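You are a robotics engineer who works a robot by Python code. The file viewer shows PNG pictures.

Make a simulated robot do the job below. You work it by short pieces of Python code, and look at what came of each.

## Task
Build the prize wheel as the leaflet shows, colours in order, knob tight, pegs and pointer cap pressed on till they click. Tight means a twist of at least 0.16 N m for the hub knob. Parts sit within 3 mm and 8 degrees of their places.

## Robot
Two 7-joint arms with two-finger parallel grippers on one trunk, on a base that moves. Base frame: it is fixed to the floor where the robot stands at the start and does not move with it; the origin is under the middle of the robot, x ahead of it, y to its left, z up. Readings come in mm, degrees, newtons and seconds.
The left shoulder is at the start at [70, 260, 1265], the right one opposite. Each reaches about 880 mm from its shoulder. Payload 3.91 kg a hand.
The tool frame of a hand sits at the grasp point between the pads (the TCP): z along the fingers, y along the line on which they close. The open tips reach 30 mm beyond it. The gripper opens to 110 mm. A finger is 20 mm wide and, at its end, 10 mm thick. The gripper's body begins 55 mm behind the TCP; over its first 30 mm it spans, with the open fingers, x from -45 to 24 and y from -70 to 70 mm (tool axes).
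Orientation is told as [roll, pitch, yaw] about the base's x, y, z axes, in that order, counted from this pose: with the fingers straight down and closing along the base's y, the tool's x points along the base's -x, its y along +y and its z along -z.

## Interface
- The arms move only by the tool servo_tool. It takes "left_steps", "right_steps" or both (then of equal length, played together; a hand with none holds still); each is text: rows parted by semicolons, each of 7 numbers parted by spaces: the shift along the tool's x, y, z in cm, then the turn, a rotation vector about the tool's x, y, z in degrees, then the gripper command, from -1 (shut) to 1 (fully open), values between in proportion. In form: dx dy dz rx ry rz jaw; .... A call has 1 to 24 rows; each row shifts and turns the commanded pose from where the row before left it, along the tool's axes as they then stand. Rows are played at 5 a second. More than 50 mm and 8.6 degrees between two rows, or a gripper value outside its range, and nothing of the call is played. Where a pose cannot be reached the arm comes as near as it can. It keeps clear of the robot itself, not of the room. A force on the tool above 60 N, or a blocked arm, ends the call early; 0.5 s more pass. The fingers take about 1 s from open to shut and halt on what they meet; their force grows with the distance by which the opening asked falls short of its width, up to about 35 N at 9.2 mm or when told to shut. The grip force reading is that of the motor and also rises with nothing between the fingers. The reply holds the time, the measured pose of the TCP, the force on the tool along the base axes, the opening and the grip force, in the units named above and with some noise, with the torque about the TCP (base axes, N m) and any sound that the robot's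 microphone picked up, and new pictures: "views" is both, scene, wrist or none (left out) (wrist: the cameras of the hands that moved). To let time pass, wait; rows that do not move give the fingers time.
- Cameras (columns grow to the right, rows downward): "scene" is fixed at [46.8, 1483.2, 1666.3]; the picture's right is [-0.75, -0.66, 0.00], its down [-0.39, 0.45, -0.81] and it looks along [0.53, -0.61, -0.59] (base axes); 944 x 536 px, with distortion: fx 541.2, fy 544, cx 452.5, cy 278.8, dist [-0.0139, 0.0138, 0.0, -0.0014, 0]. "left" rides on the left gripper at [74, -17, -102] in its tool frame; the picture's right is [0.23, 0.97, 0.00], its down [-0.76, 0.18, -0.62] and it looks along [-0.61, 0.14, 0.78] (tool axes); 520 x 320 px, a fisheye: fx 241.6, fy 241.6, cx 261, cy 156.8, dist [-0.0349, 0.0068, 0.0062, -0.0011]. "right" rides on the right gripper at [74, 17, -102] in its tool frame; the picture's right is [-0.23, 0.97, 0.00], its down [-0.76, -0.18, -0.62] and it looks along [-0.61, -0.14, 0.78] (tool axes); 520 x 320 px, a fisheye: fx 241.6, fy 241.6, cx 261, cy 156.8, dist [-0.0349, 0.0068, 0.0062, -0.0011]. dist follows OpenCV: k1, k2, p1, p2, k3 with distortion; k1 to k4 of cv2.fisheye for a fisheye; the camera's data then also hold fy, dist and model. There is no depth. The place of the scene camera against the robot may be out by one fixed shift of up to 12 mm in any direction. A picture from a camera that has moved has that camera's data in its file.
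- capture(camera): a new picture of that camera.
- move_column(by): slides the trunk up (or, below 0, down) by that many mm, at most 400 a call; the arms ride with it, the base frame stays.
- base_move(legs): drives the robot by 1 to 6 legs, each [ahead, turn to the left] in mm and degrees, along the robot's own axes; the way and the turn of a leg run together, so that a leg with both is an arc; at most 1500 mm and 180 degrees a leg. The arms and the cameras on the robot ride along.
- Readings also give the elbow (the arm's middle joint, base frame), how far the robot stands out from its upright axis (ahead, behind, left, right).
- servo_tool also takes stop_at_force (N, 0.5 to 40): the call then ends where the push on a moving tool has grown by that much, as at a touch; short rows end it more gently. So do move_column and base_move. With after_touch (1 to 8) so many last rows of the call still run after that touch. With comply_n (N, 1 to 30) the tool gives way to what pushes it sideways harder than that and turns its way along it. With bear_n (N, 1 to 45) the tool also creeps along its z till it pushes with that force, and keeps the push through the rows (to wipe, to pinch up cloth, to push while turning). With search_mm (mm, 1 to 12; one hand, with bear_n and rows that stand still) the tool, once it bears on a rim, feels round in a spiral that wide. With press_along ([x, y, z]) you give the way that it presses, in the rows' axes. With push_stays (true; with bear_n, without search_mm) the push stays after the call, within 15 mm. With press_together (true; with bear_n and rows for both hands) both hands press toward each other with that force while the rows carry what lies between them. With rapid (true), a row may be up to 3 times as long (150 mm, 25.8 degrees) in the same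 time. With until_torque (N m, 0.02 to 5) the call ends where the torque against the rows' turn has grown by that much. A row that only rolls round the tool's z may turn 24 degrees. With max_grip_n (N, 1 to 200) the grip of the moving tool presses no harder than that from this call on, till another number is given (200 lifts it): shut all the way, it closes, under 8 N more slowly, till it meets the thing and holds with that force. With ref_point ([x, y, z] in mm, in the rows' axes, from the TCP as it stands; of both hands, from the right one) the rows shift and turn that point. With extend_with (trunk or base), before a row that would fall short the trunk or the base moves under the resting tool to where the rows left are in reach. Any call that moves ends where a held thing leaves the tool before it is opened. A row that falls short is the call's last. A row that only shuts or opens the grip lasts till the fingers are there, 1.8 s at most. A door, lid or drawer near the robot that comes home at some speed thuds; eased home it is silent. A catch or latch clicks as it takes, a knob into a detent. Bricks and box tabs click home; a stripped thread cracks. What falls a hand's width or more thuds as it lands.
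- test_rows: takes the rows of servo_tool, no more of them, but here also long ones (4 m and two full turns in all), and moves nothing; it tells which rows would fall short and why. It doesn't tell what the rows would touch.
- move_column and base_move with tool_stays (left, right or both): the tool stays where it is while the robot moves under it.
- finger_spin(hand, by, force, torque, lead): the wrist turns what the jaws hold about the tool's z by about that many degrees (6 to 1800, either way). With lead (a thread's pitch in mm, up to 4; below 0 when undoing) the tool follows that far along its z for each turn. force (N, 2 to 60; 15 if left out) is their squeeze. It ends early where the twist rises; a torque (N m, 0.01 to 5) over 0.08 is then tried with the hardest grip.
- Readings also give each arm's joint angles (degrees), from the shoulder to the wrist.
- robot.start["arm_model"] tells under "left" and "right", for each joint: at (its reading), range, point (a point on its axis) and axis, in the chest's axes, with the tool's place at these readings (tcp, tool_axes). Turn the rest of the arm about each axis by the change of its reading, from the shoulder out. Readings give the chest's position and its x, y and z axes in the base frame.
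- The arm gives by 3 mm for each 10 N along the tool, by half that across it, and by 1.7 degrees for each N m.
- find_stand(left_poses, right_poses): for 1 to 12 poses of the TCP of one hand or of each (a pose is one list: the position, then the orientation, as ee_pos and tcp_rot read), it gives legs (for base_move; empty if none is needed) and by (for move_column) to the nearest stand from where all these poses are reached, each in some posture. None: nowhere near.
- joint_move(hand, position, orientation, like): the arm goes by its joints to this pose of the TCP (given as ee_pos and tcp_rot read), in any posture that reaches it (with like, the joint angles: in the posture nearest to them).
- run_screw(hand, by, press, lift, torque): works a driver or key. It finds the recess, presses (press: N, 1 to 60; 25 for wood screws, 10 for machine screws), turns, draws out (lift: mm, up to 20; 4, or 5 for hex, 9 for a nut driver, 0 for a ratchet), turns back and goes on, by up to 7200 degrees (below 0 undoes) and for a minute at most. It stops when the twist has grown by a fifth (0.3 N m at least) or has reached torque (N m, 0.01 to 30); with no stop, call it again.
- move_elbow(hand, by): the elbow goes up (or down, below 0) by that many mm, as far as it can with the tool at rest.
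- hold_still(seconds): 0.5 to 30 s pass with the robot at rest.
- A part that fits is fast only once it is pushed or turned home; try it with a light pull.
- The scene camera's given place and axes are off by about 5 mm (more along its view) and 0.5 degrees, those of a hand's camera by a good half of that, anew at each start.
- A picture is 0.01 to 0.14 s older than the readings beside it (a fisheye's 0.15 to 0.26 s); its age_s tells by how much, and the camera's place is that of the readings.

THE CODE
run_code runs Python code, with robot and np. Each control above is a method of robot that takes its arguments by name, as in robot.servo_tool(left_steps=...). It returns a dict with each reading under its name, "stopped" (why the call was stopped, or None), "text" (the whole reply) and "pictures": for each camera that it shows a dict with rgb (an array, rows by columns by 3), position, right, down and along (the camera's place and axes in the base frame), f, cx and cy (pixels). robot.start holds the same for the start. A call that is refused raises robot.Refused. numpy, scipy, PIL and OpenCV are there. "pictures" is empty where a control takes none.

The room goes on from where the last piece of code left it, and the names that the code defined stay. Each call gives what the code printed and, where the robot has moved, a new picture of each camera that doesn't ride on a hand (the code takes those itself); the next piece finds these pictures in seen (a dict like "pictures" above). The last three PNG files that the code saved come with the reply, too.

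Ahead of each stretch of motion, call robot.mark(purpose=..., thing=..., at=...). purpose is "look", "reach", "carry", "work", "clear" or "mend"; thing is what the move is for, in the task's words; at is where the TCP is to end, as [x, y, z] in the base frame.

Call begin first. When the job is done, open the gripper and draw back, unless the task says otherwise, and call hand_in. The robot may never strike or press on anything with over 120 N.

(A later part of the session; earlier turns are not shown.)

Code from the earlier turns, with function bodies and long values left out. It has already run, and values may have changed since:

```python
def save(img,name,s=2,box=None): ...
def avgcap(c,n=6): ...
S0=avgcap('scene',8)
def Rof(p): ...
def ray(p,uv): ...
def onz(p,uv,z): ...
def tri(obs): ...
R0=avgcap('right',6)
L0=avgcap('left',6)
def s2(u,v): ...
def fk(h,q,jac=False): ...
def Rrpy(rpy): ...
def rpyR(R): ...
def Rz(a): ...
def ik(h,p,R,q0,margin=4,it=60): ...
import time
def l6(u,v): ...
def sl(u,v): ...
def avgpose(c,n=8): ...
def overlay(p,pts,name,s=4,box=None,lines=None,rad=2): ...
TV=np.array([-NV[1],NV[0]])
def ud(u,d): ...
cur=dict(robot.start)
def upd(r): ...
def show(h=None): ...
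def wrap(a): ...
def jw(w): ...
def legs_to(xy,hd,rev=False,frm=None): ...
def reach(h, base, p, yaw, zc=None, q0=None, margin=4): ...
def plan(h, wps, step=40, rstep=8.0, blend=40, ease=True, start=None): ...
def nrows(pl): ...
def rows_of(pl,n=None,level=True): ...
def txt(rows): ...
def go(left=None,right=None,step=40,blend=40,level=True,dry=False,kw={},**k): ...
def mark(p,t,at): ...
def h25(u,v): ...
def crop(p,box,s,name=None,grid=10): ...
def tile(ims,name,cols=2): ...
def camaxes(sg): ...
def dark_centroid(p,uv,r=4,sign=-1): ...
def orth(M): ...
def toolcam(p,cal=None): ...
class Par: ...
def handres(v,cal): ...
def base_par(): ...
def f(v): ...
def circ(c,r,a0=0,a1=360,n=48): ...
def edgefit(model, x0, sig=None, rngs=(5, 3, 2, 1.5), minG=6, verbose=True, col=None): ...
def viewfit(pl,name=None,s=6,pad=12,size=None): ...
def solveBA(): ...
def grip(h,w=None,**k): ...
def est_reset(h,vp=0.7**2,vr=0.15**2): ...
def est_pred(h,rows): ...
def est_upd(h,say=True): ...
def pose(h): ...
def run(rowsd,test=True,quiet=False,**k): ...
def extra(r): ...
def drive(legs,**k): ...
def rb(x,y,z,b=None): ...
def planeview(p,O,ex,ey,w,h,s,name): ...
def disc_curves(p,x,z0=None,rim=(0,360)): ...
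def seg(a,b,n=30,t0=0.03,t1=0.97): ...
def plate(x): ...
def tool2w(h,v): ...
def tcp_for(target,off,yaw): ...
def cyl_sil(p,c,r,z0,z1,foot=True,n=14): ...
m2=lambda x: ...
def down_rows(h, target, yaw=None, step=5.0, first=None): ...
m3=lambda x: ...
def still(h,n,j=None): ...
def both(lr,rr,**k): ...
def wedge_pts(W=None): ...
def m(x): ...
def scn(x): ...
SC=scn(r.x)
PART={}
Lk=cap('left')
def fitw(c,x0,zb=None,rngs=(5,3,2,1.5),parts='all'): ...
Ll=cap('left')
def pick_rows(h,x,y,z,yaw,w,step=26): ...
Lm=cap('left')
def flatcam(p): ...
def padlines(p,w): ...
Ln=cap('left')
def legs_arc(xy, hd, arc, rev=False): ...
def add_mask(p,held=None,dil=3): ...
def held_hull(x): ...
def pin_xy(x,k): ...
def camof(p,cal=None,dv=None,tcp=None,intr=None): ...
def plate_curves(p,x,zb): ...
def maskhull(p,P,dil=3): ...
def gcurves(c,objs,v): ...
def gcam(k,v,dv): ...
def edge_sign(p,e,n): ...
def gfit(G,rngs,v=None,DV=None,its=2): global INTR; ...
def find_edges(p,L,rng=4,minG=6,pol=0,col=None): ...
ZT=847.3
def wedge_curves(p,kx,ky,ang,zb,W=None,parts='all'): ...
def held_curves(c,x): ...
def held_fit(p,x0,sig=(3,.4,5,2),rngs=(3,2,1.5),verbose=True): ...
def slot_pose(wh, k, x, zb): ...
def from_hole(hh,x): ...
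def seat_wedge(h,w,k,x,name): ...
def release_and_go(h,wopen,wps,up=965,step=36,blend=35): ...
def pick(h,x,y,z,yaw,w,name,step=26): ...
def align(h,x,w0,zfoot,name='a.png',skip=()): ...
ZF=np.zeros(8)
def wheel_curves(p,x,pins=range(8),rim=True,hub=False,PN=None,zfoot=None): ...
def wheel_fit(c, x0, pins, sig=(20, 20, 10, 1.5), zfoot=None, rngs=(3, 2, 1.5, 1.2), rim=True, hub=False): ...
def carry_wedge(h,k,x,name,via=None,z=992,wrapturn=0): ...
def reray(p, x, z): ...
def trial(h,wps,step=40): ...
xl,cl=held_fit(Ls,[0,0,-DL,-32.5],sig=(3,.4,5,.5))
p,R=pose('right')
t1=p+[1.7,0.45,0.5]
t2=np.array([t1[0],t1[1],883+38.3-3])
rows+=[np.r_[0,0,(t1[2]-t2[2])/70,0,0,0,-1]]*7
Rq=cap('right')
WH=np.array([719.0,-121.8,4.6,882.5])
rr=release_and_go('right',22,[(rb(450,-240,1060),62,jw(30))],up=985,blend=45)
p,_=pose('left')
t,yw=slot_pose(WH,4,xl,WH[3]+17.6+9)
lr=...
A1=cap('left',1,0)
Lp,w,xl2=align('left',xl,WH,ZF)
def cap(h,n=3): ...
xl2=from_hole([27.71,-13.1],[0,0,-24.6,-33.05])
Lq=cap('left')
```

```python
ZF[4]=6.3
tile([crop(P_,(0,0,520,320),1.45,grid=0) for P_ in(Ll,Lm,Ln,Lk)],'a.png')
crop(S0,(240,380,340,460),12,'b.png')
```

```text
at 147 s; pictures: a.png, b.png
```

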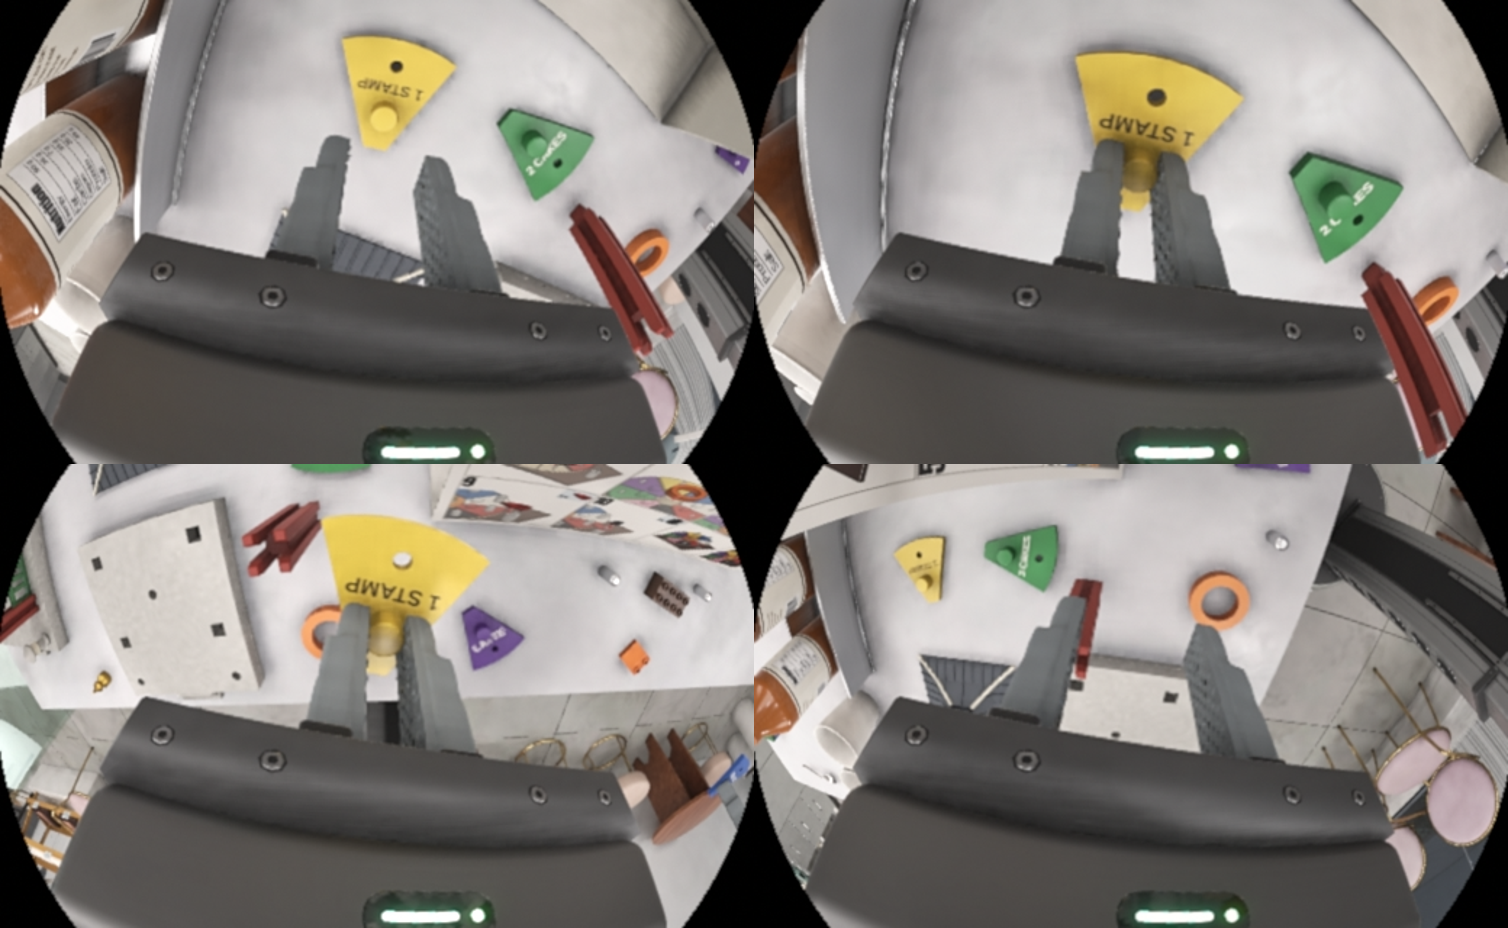

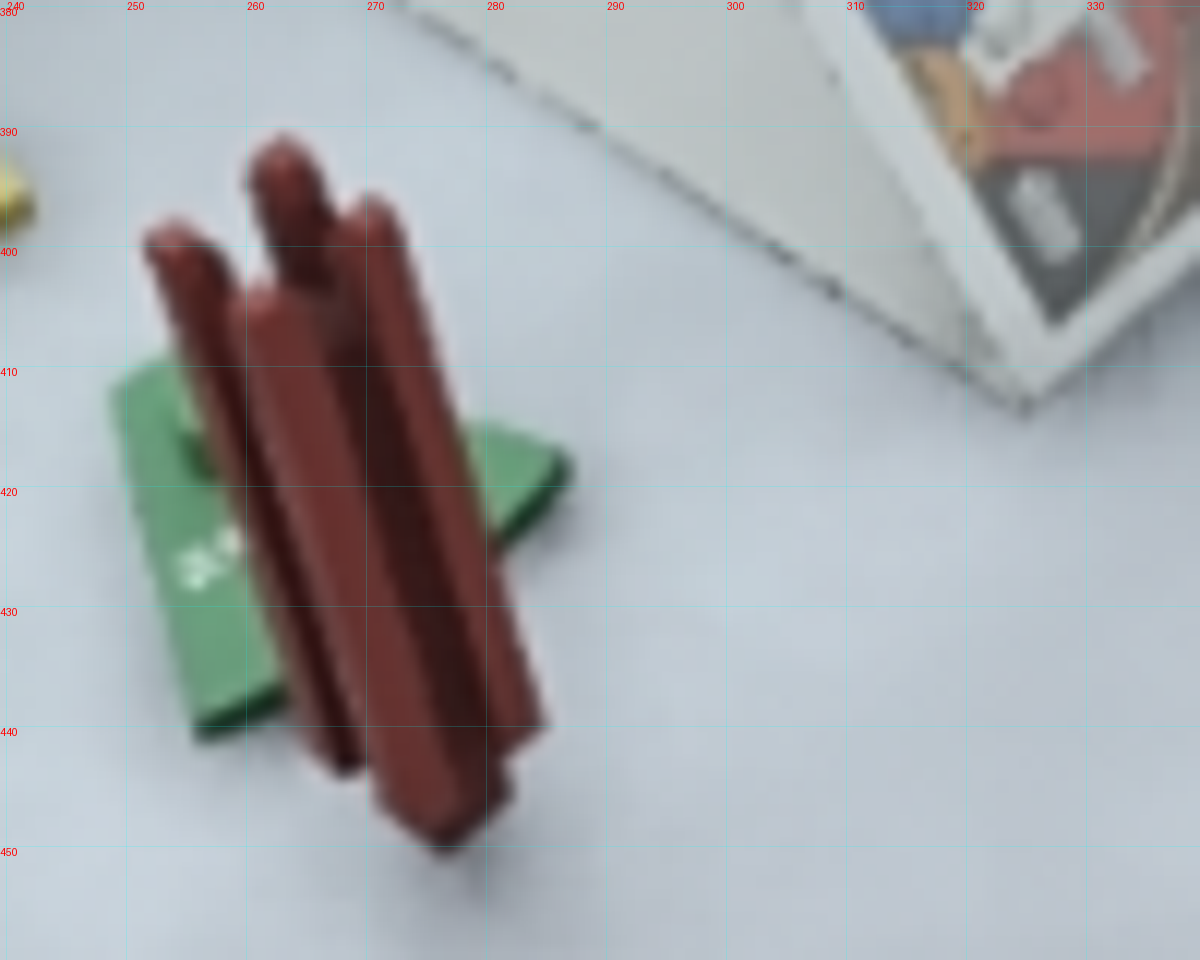

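```python
cLn,cLl,cLm,cLk=[camof(P_) for P_ in(Ln,Ll,Lm,Lk)]
tile([crop(Ln,(160,15,235,90),8),crop(Ll,(405,185,480,260),8)],'a.png')
for uv in[(253.7,399.3),(263,392),(270.3,397),(261,404.7)]: print(uv,onz(SC,uv,980))
print('foot',onz(SC,(276.5,450.5),ZT))
print('leaflet BL',onz(SC,(324.8,413),ZT+1),onz(cLk,h25(634,24),ZT+1),onz(cLl,(662/1.45,122/1.45),ZT+1),'base far corner',onz(SC,s2(325,289),ZT+2))
# left edge of the leaflet as seen from Lk, cut with the upright plane through the base's left edge
a=onz(cLk,h25(634,24),ZT+1)[0]
for uv in[h25(500,32),h25(350,50),h25(200,80),h25(90,115)]:
    d=ray(cLk,uv)[0];n=np.array([*TV,0]);t=((a-cLk['position'])@n)/(d@n);print(cLk['position']+t*d)
```

```text
(253.7, 399.3) [[ 677.97 1240.38  980.  ]]
(263, 392) [[ 680.07 1221.46  980.  ]]
(270.3, 397) [[ 661.7  1219.69  980.  ]]
(261, 404.7) [[ 659.14 1238.92  980.  ]]
foot [[ 667.46 1233.82  847.3 ]]
leaflet BL [[ 669.02 1124.85  848.3 ]] [[ 665.02 1120.9   848.3 ]] [[ 661.65 1120.73  848.3 ]] base far corner [[ 852.41 1144.79  849.3 ]]
[ 706.06 1124.67  955.39]
[ 735.94 1127.41 1006.22]
[ 763.86 1129.98 1037.67]
[ 780.72 1131.53 1061.79]
at 147 s; pictures: a.png
```

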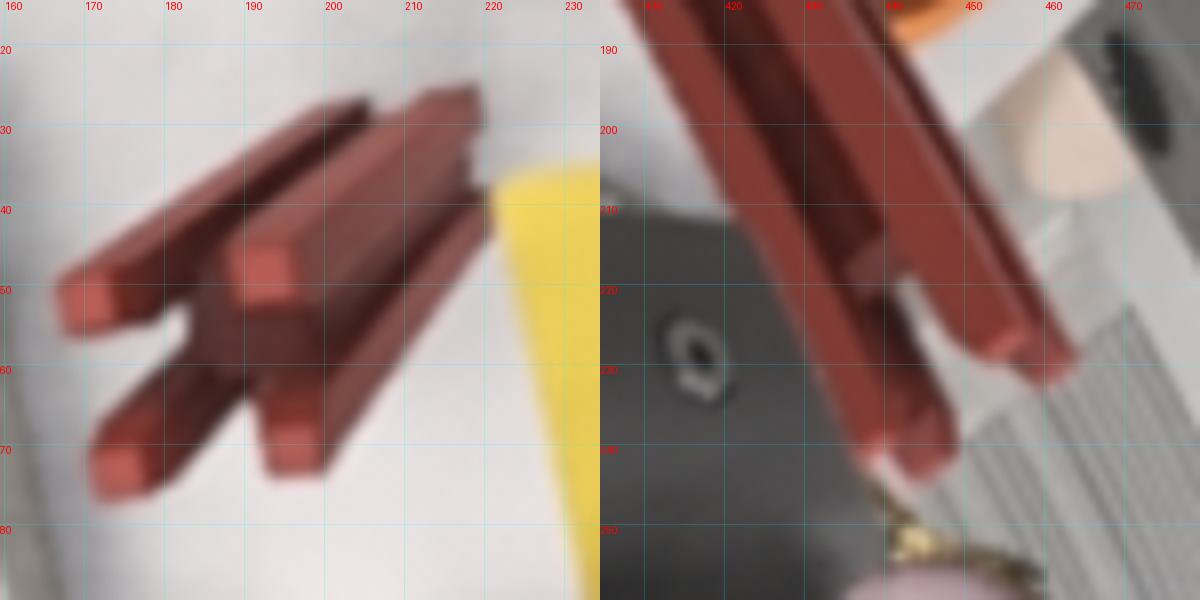

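```python
print(tri([(SC,(253.7,399.3)),(cLn,(170,52.8)),(cLl,(438.5,240))]))
print(tri([(SC,(263,392)),(cLn,(191.8,49)),(cLl,(454,228))]))
print(tri([(SC,(270.3,397)),(cLn,(195.5,70.5)),(cLl,(461,230.5))]))
print(tri([(SC,(261,404.7)),(cLn,(174,73.3)),(cLl,(445,242.5))]))
# the hand seen by the scene camera, with the stated body box drawn in
Sx=avgcap('scene',4);Sq=dict(SC);Sq['rgb']=Sx['rgb']
def boxlines(t,Rt,x0,x1,y0,y1,z0,z1):
    out=[]
    for z in(z0,z1): out.append(np.array([[x0,y0,z],[x1,y0,z],[x1,y1,z],[x0,y1,z],[x0,y0,z]])@Rt.T+t)
    for x in(x0,x1):
        for y in(y0,y1): out.append(np.array([[x,y,z0],[x,y,z1]])@Rt.T+t)
    return out
t,Rt=pose('left')
a=overlay(Sq,None,None,7,(600,70,690,190),boxlines(t,Rt,-45,24,-70,70,-55,-85))
Sq0=dict(SC);b=overlay(Sq0,None,None,7,(680,40,780,165),boxlines(*L0['tcp'],-45,24,-70,70,-55,-85)+boxlines(*R0['tcp'],-45,24,-70,70,-55,-85))
tile([a,b],'a.png')
```

```text
(array([ 677.23, 1238.65,  980.41]), [1.88768693773126, 0.32351650753983247, 1.5923245372730808])
(array([ 679.27, 1220.63,  980.87]), [1.1113472157532573, 0.17522904274025927, 0.9757675826766385])
(array([ 661.42, 1218.58,  980.61]), [1.2554778495237253, 0.23393903723644532, 1.321271472315765])
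(array([ 659.4 , 1237.3 ,  979.83]), [1.4991297521386906, 0.5196964600781432, 1.2298661776436555])
at 147 s; pictures: a.png
```

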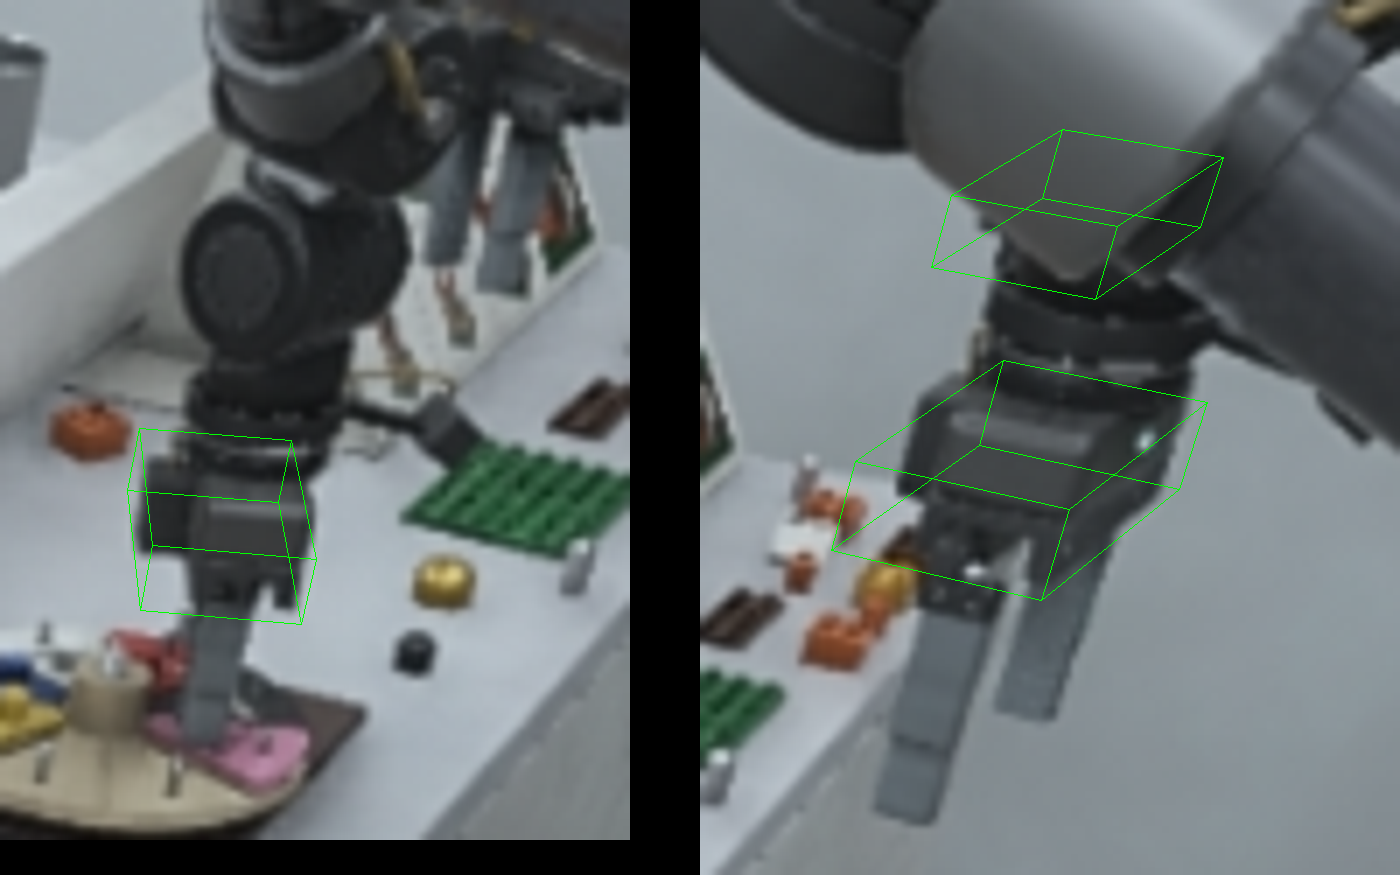

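```python
B=[*ud(985,-335),-8]
for z in(886,1050): print(reach('left',B,[750,1210,z],182),reach('right',B,[561,1060,z],43))
mark('clear','pink wedge',rb(440,250,1060))
lr=release_and_go('left',22,[([676,-20,1050],90,jw(28)),(rb(440,250,1060),165,jw(28))],up=985,blend=45,step=40)
run({'left':lr})
Lu=cap('left')
mark('reach','green wedge and purple wedge',[750,1210,886.5])
L=legs_to(B[:2],B[2],rev=True);print(L)
drive(L)
Lk=cap('left');Rk=cap('right');tile([crop(P_,(0,0,520,320),1.45,grid=0) for P_ in(Lu,Lk,Rk)],'a.png')
```

```text
(True, 514, [583.0, 293.0, -375.0], 'j7=-31', [89, 30, -112, 78, -67, 3, -221]) (True, 513, [417.0, 118.0, -375.0], 'j7=134', [83, -19, -105, 76, -76, -3, 185])
(True, 514, [583.0, 293.0, -211.0], 'j7=-27', [108, 32, -113, 86, -78, 16, -217]) (True, 513, [417.0, 118.0, -211.0], 'j7=145', [110, -18, -104, 88, -70, 20, 197])
  > left_mean force: [0.07, -0.16, 0.75]
  > right_mean force: [0.13, -0.03, -0.23]
  innov left [ 0.2 -0.2 -0.1] [0. 0. 0.]
  innov left [-1.2  0.4  0.3] [-0.37 -0.21  0.1 ]
left p [670.5, 92.0, 1060.3] rot [0.3, 0.3, 165.1] F [-0.9, 0.1, -0.9] T [0.0, 0.03, 0.04] w 27.7 0.1 q [121, 35, -123, 126, -64, 12, -19]
  t 151.5 base [236.6, -166.8, 1.1] chest z 1261.8 stopped None
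[[0, np.float64(-86.0)], [-1173, 0], [0, np.float64(76.9)]]
  > stops so far: 1
  > stopped in leg 2: the robot was blocked (the scanner: something stands in the base's way); the commanded pose is now the measured one
  innov left [-3.4 -3.  -0.6] [-0.19  0.17 -0.26]
  innov right [-2.8 -1.9 -0.2] [ 0.14 -0.12 -0.12]
left p [482.1, -110.0, 1059.6] rot [0.3, 0.4, 77.2] F [-0.2, -0.9, 0.5] T [0.0, 0.02, 0.03] w 27.7 0.0 q [121, 35, -122, 126, -64, 12, -20]
right p [-7.1, -151.1, 1060.4] rot [0.4, 0.1, -25.5] F [0.1, 0.3, 0.4] T [0.0, 0.0, 0.0] w 29.2 0.0 q [117, 34, -117, 122, -70, 14, 114]
  t 162.5 base [208.9, 316.3, -86.5] chest z 1261.5 stopped stopped in leg 2: the robot was blocked (the scanner: something stands in the base's way); the commanded pose is now the measured one
at 163 s; pictures: scene, a.png
```

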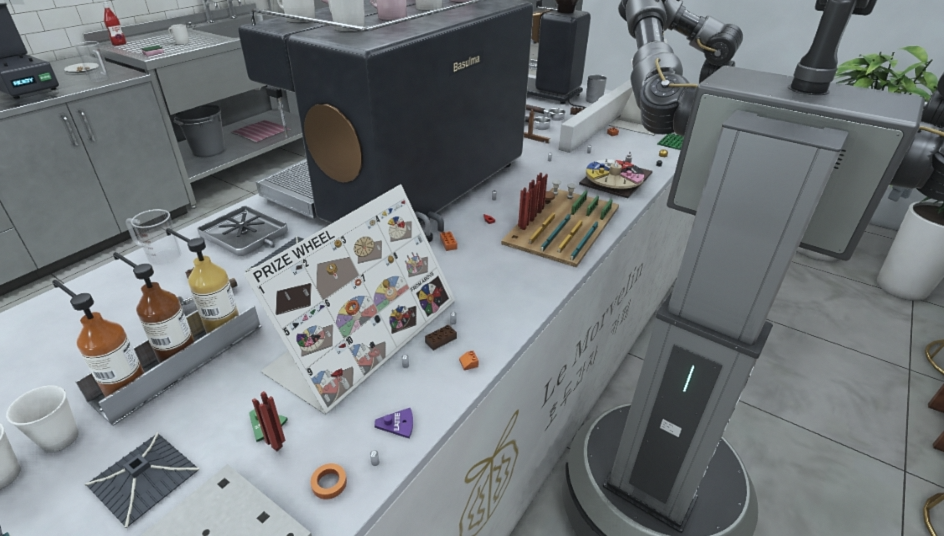

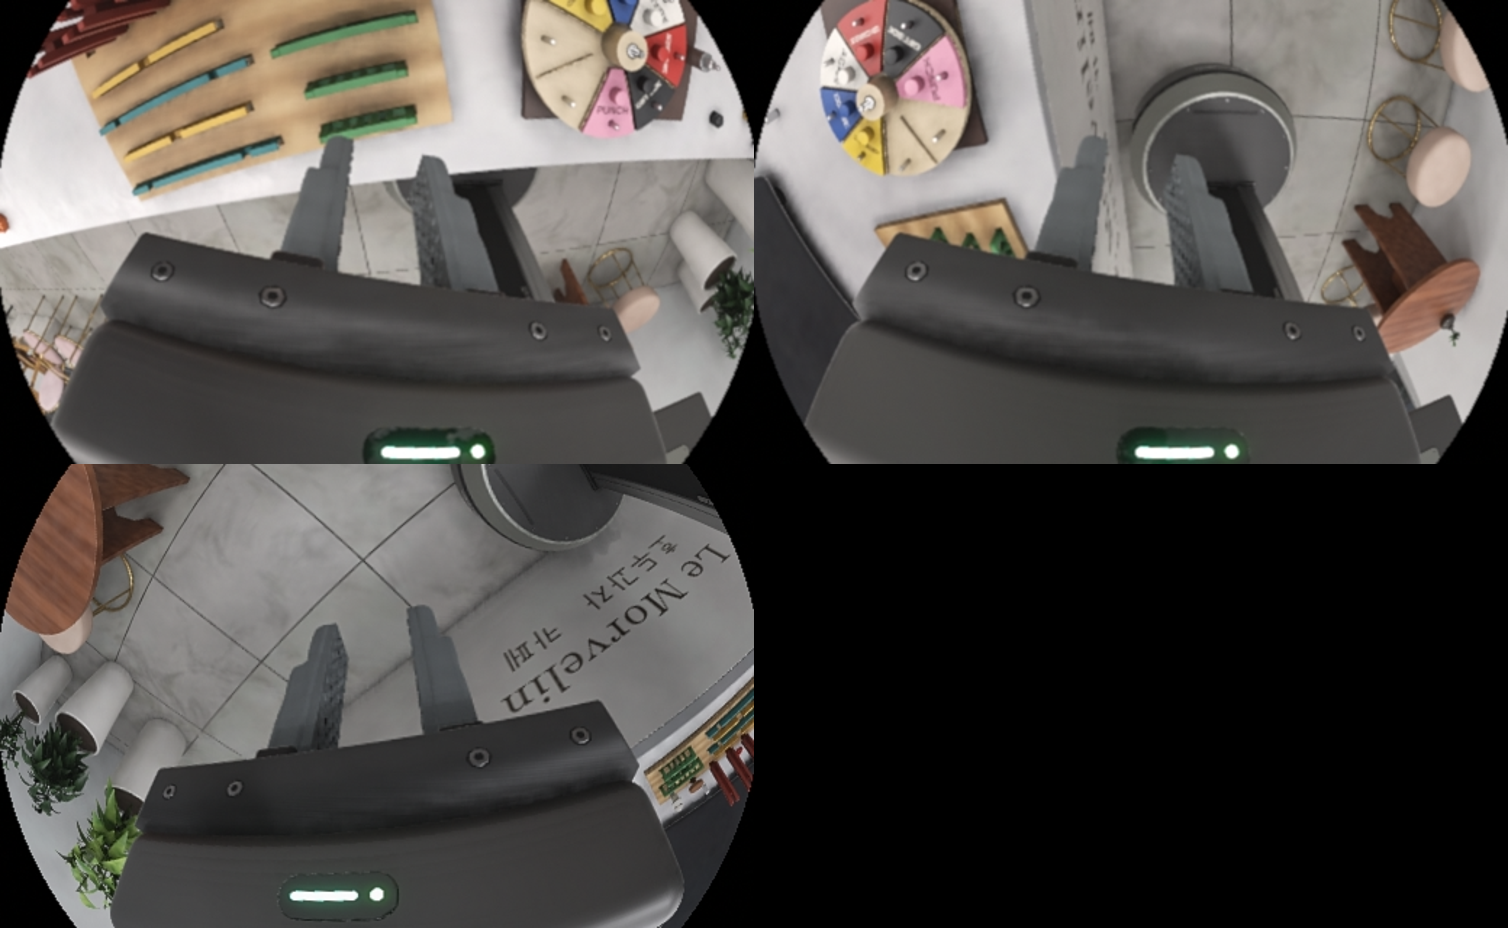

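```python
def go_stand(xy,hd,rev=False,arc=0):
    L=legs_to(xy,hd,rev) if not arc else legs_arc(xy,hd,arc,rev)
    if abs(L[0][1])>12:
        r=drive([L[0]])
        if r['stopped']: return r
        L=legs_to(xy,hd,rev) if not arc else legs_arc(xy,hd,arc,rev)
        # the rest of the heading error is steered out over the first part of the way
        e=L[0][1];D=L[1][0];a=np.sign(D)*min(abs(D)*0.2,150);e2=e/(1-0.5*a/D)
        L=[[a,e2],[D-a,0],[L[2][0],L[2][1]+e-e2]]
    print(np.round(np.array(L,float),1).tolist());return drive(L)
B=[*ud(985,-345),-8]
mark('reach','green wedge and purple wedge',[750,1210,886.5])
go_stand(B[:2],B[2],rev=True)
Lk=cap('left');Rk=cap('right');tile([crop(P_,(0,0,520,320),1.45,grid=0) for P_ in(Lk,Rk)],'a.png')
```

```text
[[0.0, 3.7], [-690.0, 0.0], [0.0, 74.8]]
  > stops so far: 1
  innov left [-0.8  6.8  0.3] [-0.01  0.11  0.47]
  innov right [6.2 5.8 0.4] [0.09 0.07 0.43]
left p [596.0, 1180.6, 1060.0] rot [0.3, 0.2, 154.8] F [0.8, 0.4, -0.7] T [0.03, 0.01, -0.01] w 27.7 0.0 q [121, 35, -122, 126, -64, 12, -20]
right p [533.1, 693.6, 1060.8] rot [0.4, 0.1, 52.0] F [0.0, -0.8, -0.2] T [0.02, 0.0, 0.01] w 29.2 0.1 q [117, 34, -116, 122, -70, 14, 114]
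  t 170.6 base [120.2, 1003.1, -9.5] chest z 1262.7 stopped None
at 171 s; pictures: scene, a.png
```

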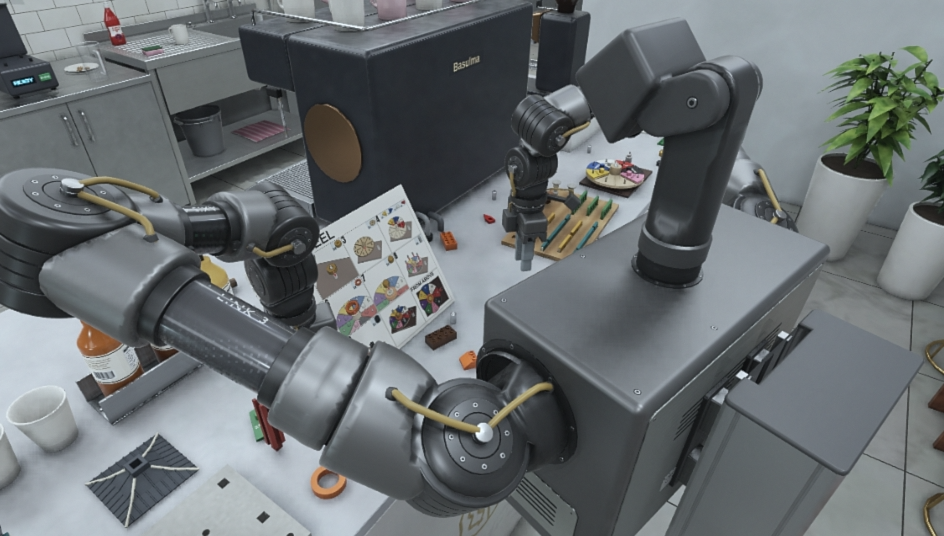

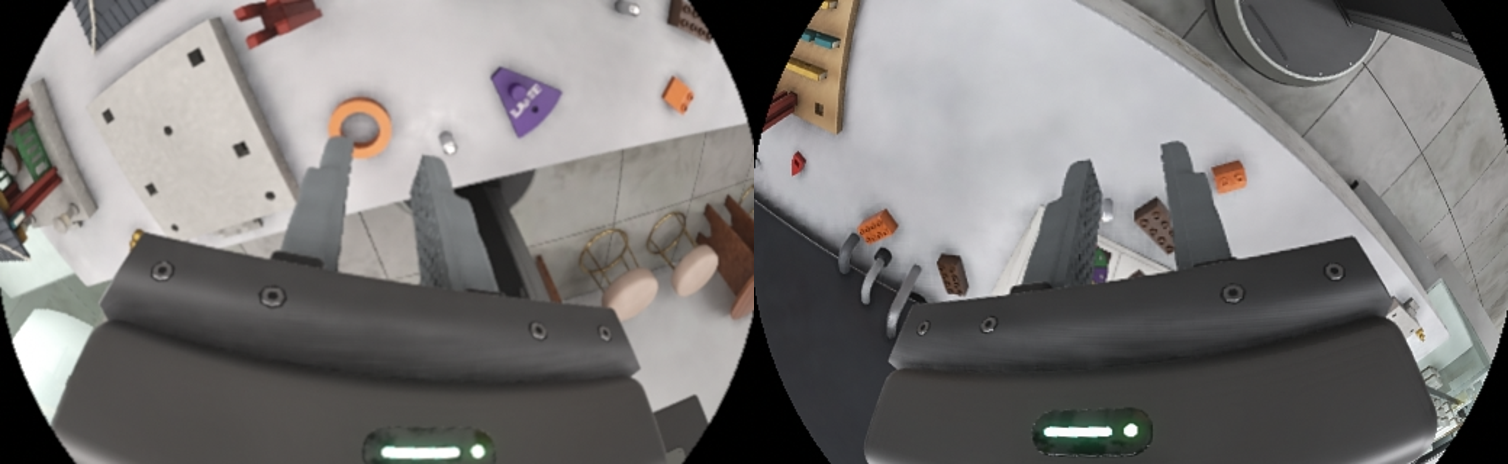

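```python
add_mask(Lk);pu=fitw(Lk,PART['purple'],rngs=(6,4,2,1.5));gr=PART['green'].copy();print(pu-PART['purple'])
mark('reach','green wedge and purple wedge',[gr[0],gr[1],886.5])
lr=rows_of(plan('left',[([700,1212,1062],178,jw(28)),([gr[0],gr[1]+3,1030],184,jw(28))],step=30))
rr=rows_of(plan('right',[([556,1020,1020],pu[2]+180,jw(28)),([pu[0],pu[1],950],pu[2]+180,jw(28))],step=38,blend=50))
both(lr,rr+still('right',1,jw(28)))
Ll2=add_mask(cap('left'));Rl2=add_mask(cap('right'));gr=fitw(Ll2,gr);pu=fitw(Rl2,pu)
tile([crop(Ll2,(0,0,520,320),1.45,grid=0),crop(Rl2,(0,0,520,320),1.45,grid=0)]+viewfit(wedge_curves(Ll2,*gr,ZT)+wedge_curves(Rl2,*pu,ZT),size=450),'a.png')
```

```text
fit [ 559.71 1059.16 -137.53] n 122 med|res| 0.18 px
[-1.71 -0.4  -0.82]
  > stops so far: 1
  innov left [ 0.4  1.9 -0.6] [-0.  -0.   0.2]
  innov right [-2.9  0.2  0.1] [0.01 0.14 0.13]
left p [750.1, 1214.5, 1029.4] rot [0.0, 0.0, -175.8] F [0.4, -0.8, -0.3] T [-0.02, 0.01, 0.03] w 27.7 0.0 q [113, 30, -128, 87, -64, 20, -21]
right p [556.8, 1059.4, 950.1] rot [0.1, 0.1, 42.6] F [-0.2, 0.5, 0.5] T [0.04, 0.01, 0.0] w 28.1 0.1 q [100, -22, -114, 83, -64, 12, 144]
  t 173.6 base [120.2, 1003.1, -9.5] chest z 1260.4 stopped None
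fit [ 749.04 1208.36  179.96] n 114 med|res| 0.15 px
fit [ 563.82 1059.01 -137.28] n 122 med|res| 0.23 px
at 174 s; pictures: scene, a.png
```

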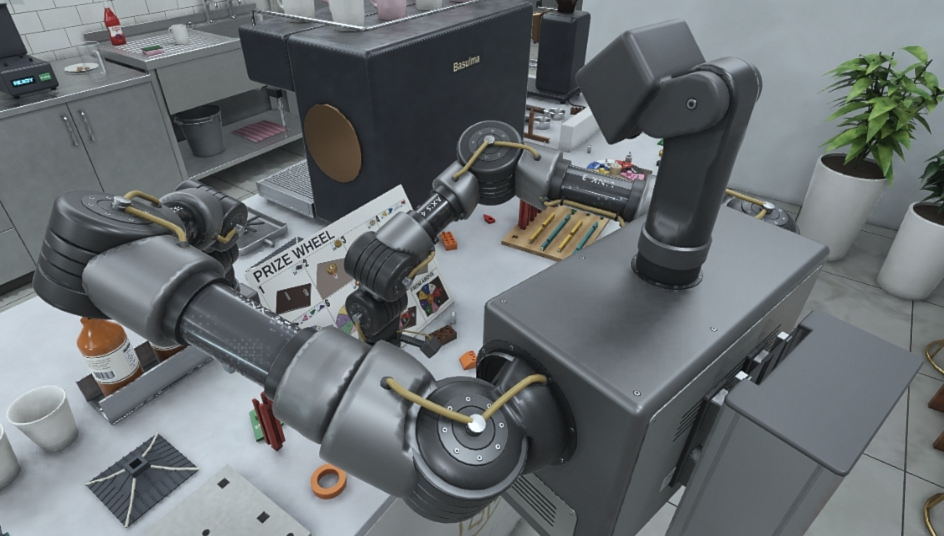

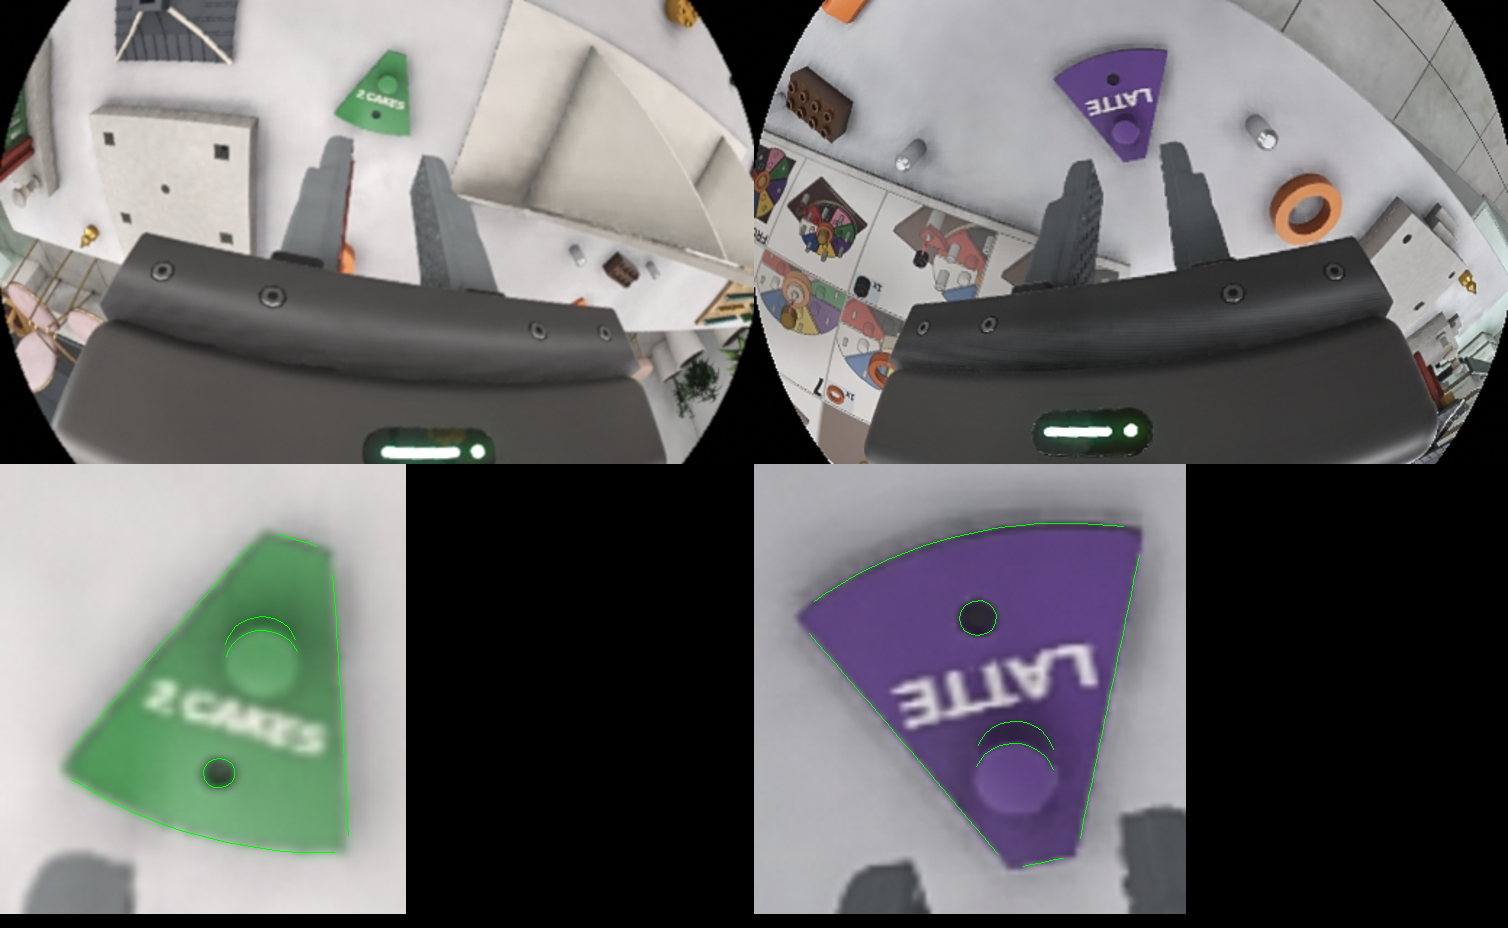

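```python
mark('reach','green wedge and purple wedge',[gr[0],gr[1],886.5])
lr=rows_of(plan('left',[([gr[0],gr[1]+2,935],184,jw(26))],step=20))
rr=rows_of(plan('right',[([pu[0],pu[1],886.6],pu[2]+180,jw(26))],step=18))
both(lr+still('left',1,jw(26)),rr)
Lm2=add_mask(cap('left'));gr=fitw(Lm2,gr,rngs=(3,2,1.5));Rm2=add_mask(cap('right'));print(fitw(Rm2,pu,rngs=(3,2,1.5)),pose('right')[0])
tile([crop(Lm2,(0,0,520,320),1.45,grid=0),crop(Rm2,(0,0,520,320),1.45,grid=0)],'a.png')
```

```text
> stops so far: 1
  innov left [-0.4 -1.8  0.3] [0.09 0.11 0.2 ]
  innov right [-0.8  1.6 -0.1] [-0.06  0.21  0.28]
left p [748.6, 1208.6, 935.3] rot [-0.1, -0.1, -175.8] F [-1.1, -0.2, 0.1] T [0.01, 0.01, 0.02] w 26.3 0.2 q [100, 30, -124, 83, -62, 12, -23]
right p [563.0, 1060.6, 886.5] rot [0.1, 0.2, 43.0] F [1.0, 0.1, 4.1] T [-0.01, -0.04, 0.0] w 25.7 0.0 q [91, -23, -117, 76, -64, 8, 138]
  t 175.4 base [120.2, 1003.1, -9.5] chest z 1260.4 stopped None
fit [ 750.5  1210.7   179.88] n 88 med|res| 0.31 px
fit [ 562.68 1059.77 -137.92] n 83 med|res| 0.32 px
[ 562.68 1059.77 -137.92] [ 563.47 1059.68  886.56]
at 175 s; pictures: scene, a.png
```

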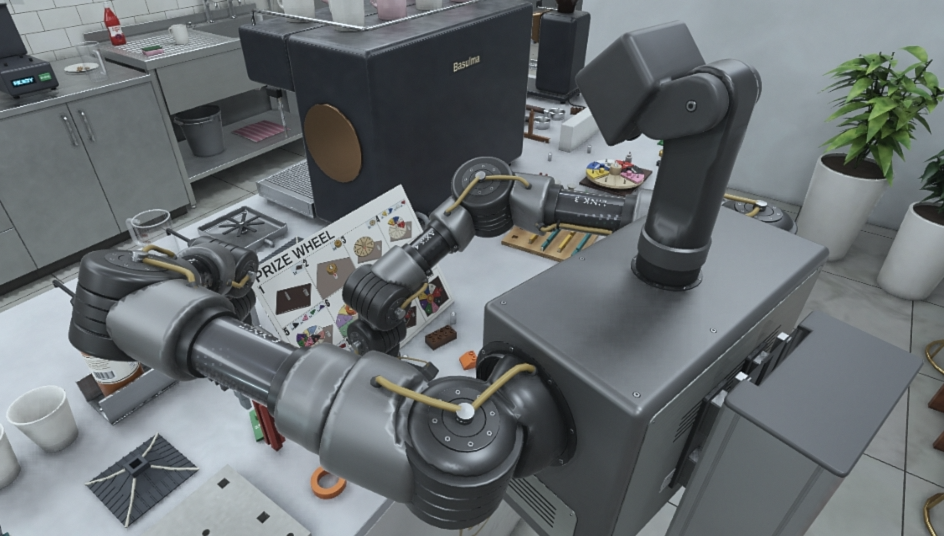

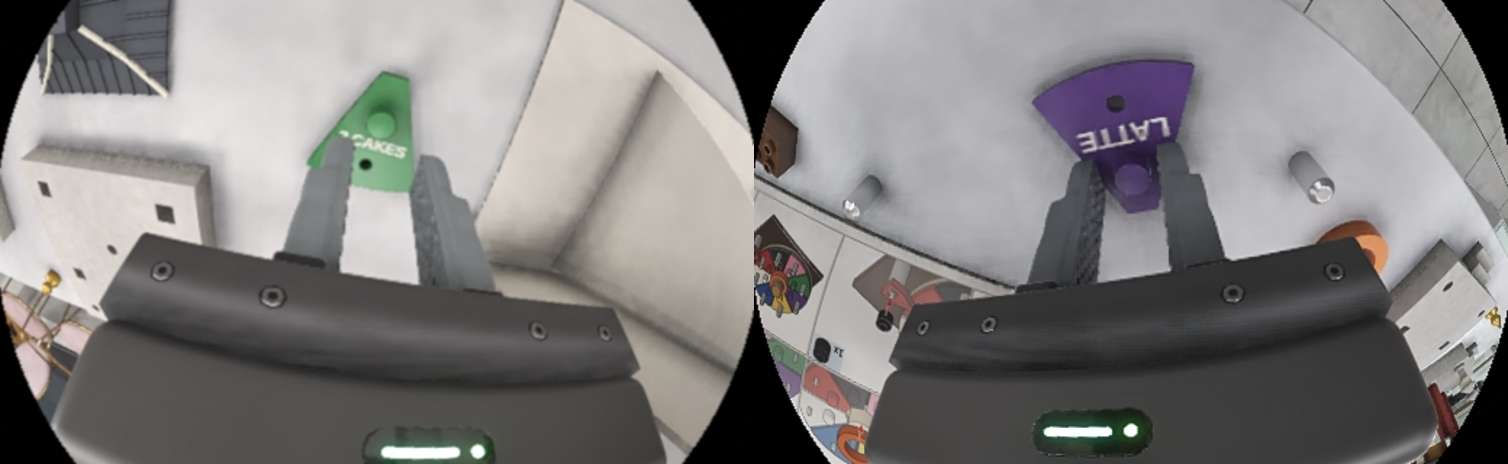

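```python
lr=rows_of(plan('left',[([gr[0],gr[1],887.3],184,jw(26))],step=16))
rr=[np.r_[0,0,-0.13,0,0,0,jw(26)]]
both(lr,rr)
both(still('left',1,-1),still('right',1,-1))
Ls2=cap('left');Rs2=cap('right')
xl,cl=held_fit(Ls2,[0,0,176,-33],sig=(3,.4,5,.5));xr,cr=held_fit(Rs2,[0,0,0,-33],sig=(3,.4,5,.5));viewfit(cl+cr,'a.png',size=600)
```

```text
> stops so far: 1
  innov left [0.6 0.  0.4] [-0.11  0.09  0.1 ]
  innov right [-1.5 -0.4 -0.2] [-0.04  0.29  0.19]
left p [751.1, 1210.7, 887.7] rot [0.1, -0.1, -175.9] F [-0.7, 0.3, 0.5] T [0.03, 0.0, -0.01] w 26.3 0.1 q [94, 29, -125, 79, -59, 10, -25]
right p [562.0, 1059.3, 887.7] rot [0.2, 0.3, 43.0] F [0.0, -0.8, 0.0] T [0.0, -0.02, 0.0] w 25.7 0.2 q [91, -23, -117, 76, -64, 8, 138]
  t 176.9 base [120.2, 1003.1, -9.5] chest z 1260.4 stopped None
  > left_mean force: [-0.24, -0.01, 0.03]
  > right_mean force: [0.07, 0.33, 0.1]
  > stops so far: 1
  innov left [0.7 0.2 0.2] [-0.08  0.07  0.08]
  innov right [-0.9 -0.2 -0.2] [-0.03  0.22  0.14]
left p [751.4, 1210.9, 887.6] rot [0.1, -0.1, -175.9] F [-0.1, -0.5, 1.0] T [0.03, -0.01, -0.01] w 14.0 35.0 q [94, 29, -125, 79, -59, 10, -25]
right p [562.1, 1059.4, 887.6] rot [0.2, 0.3, 43.0] F [0.8, -0.5, 1.0] T [-0.02, 0.02, -0.01] w 14.1 35.1 q [91, -23, -117, 76, -64, 8, 138]
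  t 177.7 base [120.2, 1003.1, -9.5] chest z 1260.4 stopped None
fit [ -1.21  -0.22 176.98 -31.87] n 25 med|res| 0.08 px
fit [  1.01   0.24  -0.58 -32.44] n 71 med|res| 0.16 px
at 178 s; pictures: scene, a.png
```

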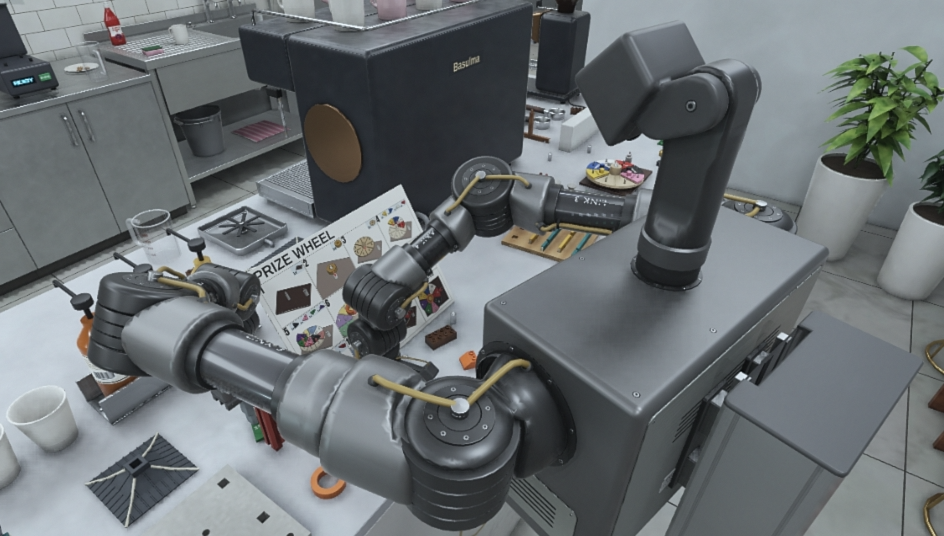

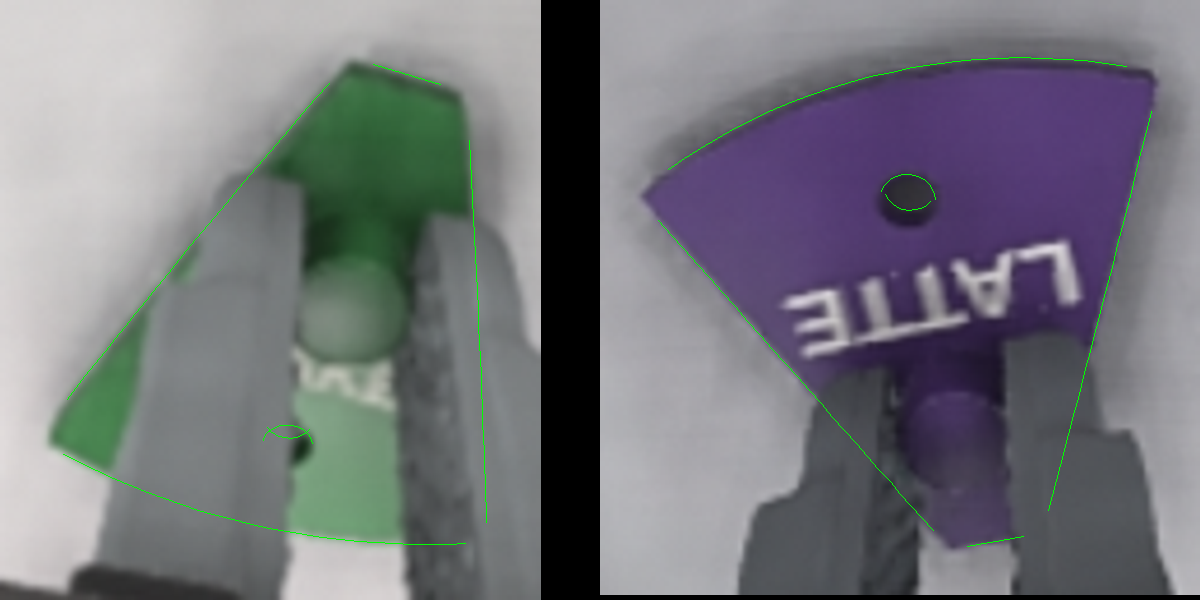

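```python
hd=cur['robot x, y, heading'][2]
pl_,_=pose('left');pr_,_=pose('right')
mark('carry','green wedge and purple wedge',[683,-91,921])
lr=rows_of(plan('left',[([pl_[0],pl_[1]+2,1060],184,-1),(rb(450,260,1065),hd+170,-1)],step=26,blend=25))
rr=rows_of(plan('right',[([pr_[0],pr_[1],975],48,-1),([545,900,1050],110,-1),(rb(450,-220,1060),hd+200,-1)],blend=55))
both(lr,rr)
Ln2=cap('left');Rn2=cap('right')
xl,cl=held_fit(Ln2,xl,sig=(3,.4,5,.5));xr,cr=held_fit(Rn2,xr,sig=(3,.4,5,.5));viewfit(cl+cr,'a.png',size=600)
B=[*ud(95,-345),-24];print(B,reach('left',B,[683,-91,921],143),reach('right',B,[715,-75,921],275.5))
Sx=avgcap('scene',2);tile([crop(S0,(230,370,350,470),5,grid=0),crop(Sx,(230,370,350,470),5,grid=0)],'b.png')
```

```text
> stops so far: 1
  innov left [ 0.5  1.2 -1.4] [ 0.09 -0.03  0.  ]
  innov right [ 0.8  0.5 -0.1] [ 0.23 -0.16 -0.2 ]
left p [607.4, 1186.5, 1063.6] rot [-0.1, 0.0, 160.5] F [-0.5, -1.2, -1.0] T [-0.01, 0.02, 0.03] w 14.0 34.6 q [117, 37, -116, 123, -71, 13, -17]
right p [528.5, 712.3, 1059.9] rot [-0.2, 0.2, -169.7] F [0.5, -0.9, 0.5] T [0.01, 0.02, -0.02] w 14.1 34.8 q [123, 29, -126, 124, -59, 14, -20]
  t 182.3 base [120.2, 1003.1, -9.5] chest z 1262.2 stopped None
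fit [ -1.48  -0.35 176.82 -32.13] n 25 med|res| 0.11 px
fit [  0.82   0.15  -0.39 -32.79] n 76 med|res| 0.16 px
[np.float64(203.41379580037972), np.float64(114.09131289489757), -24] (True, 517, [522.0, 8.0, -341.0], 'j7=-20', [92, -2, -110, 80, -70, 5, -188]) (True, 559, [544.0, 35.0, -341.0], 'j7=-130', [93, -11, -116, 66, -66, 14, 169])
at 182 s; pictures: scene, a.png, b.png
```

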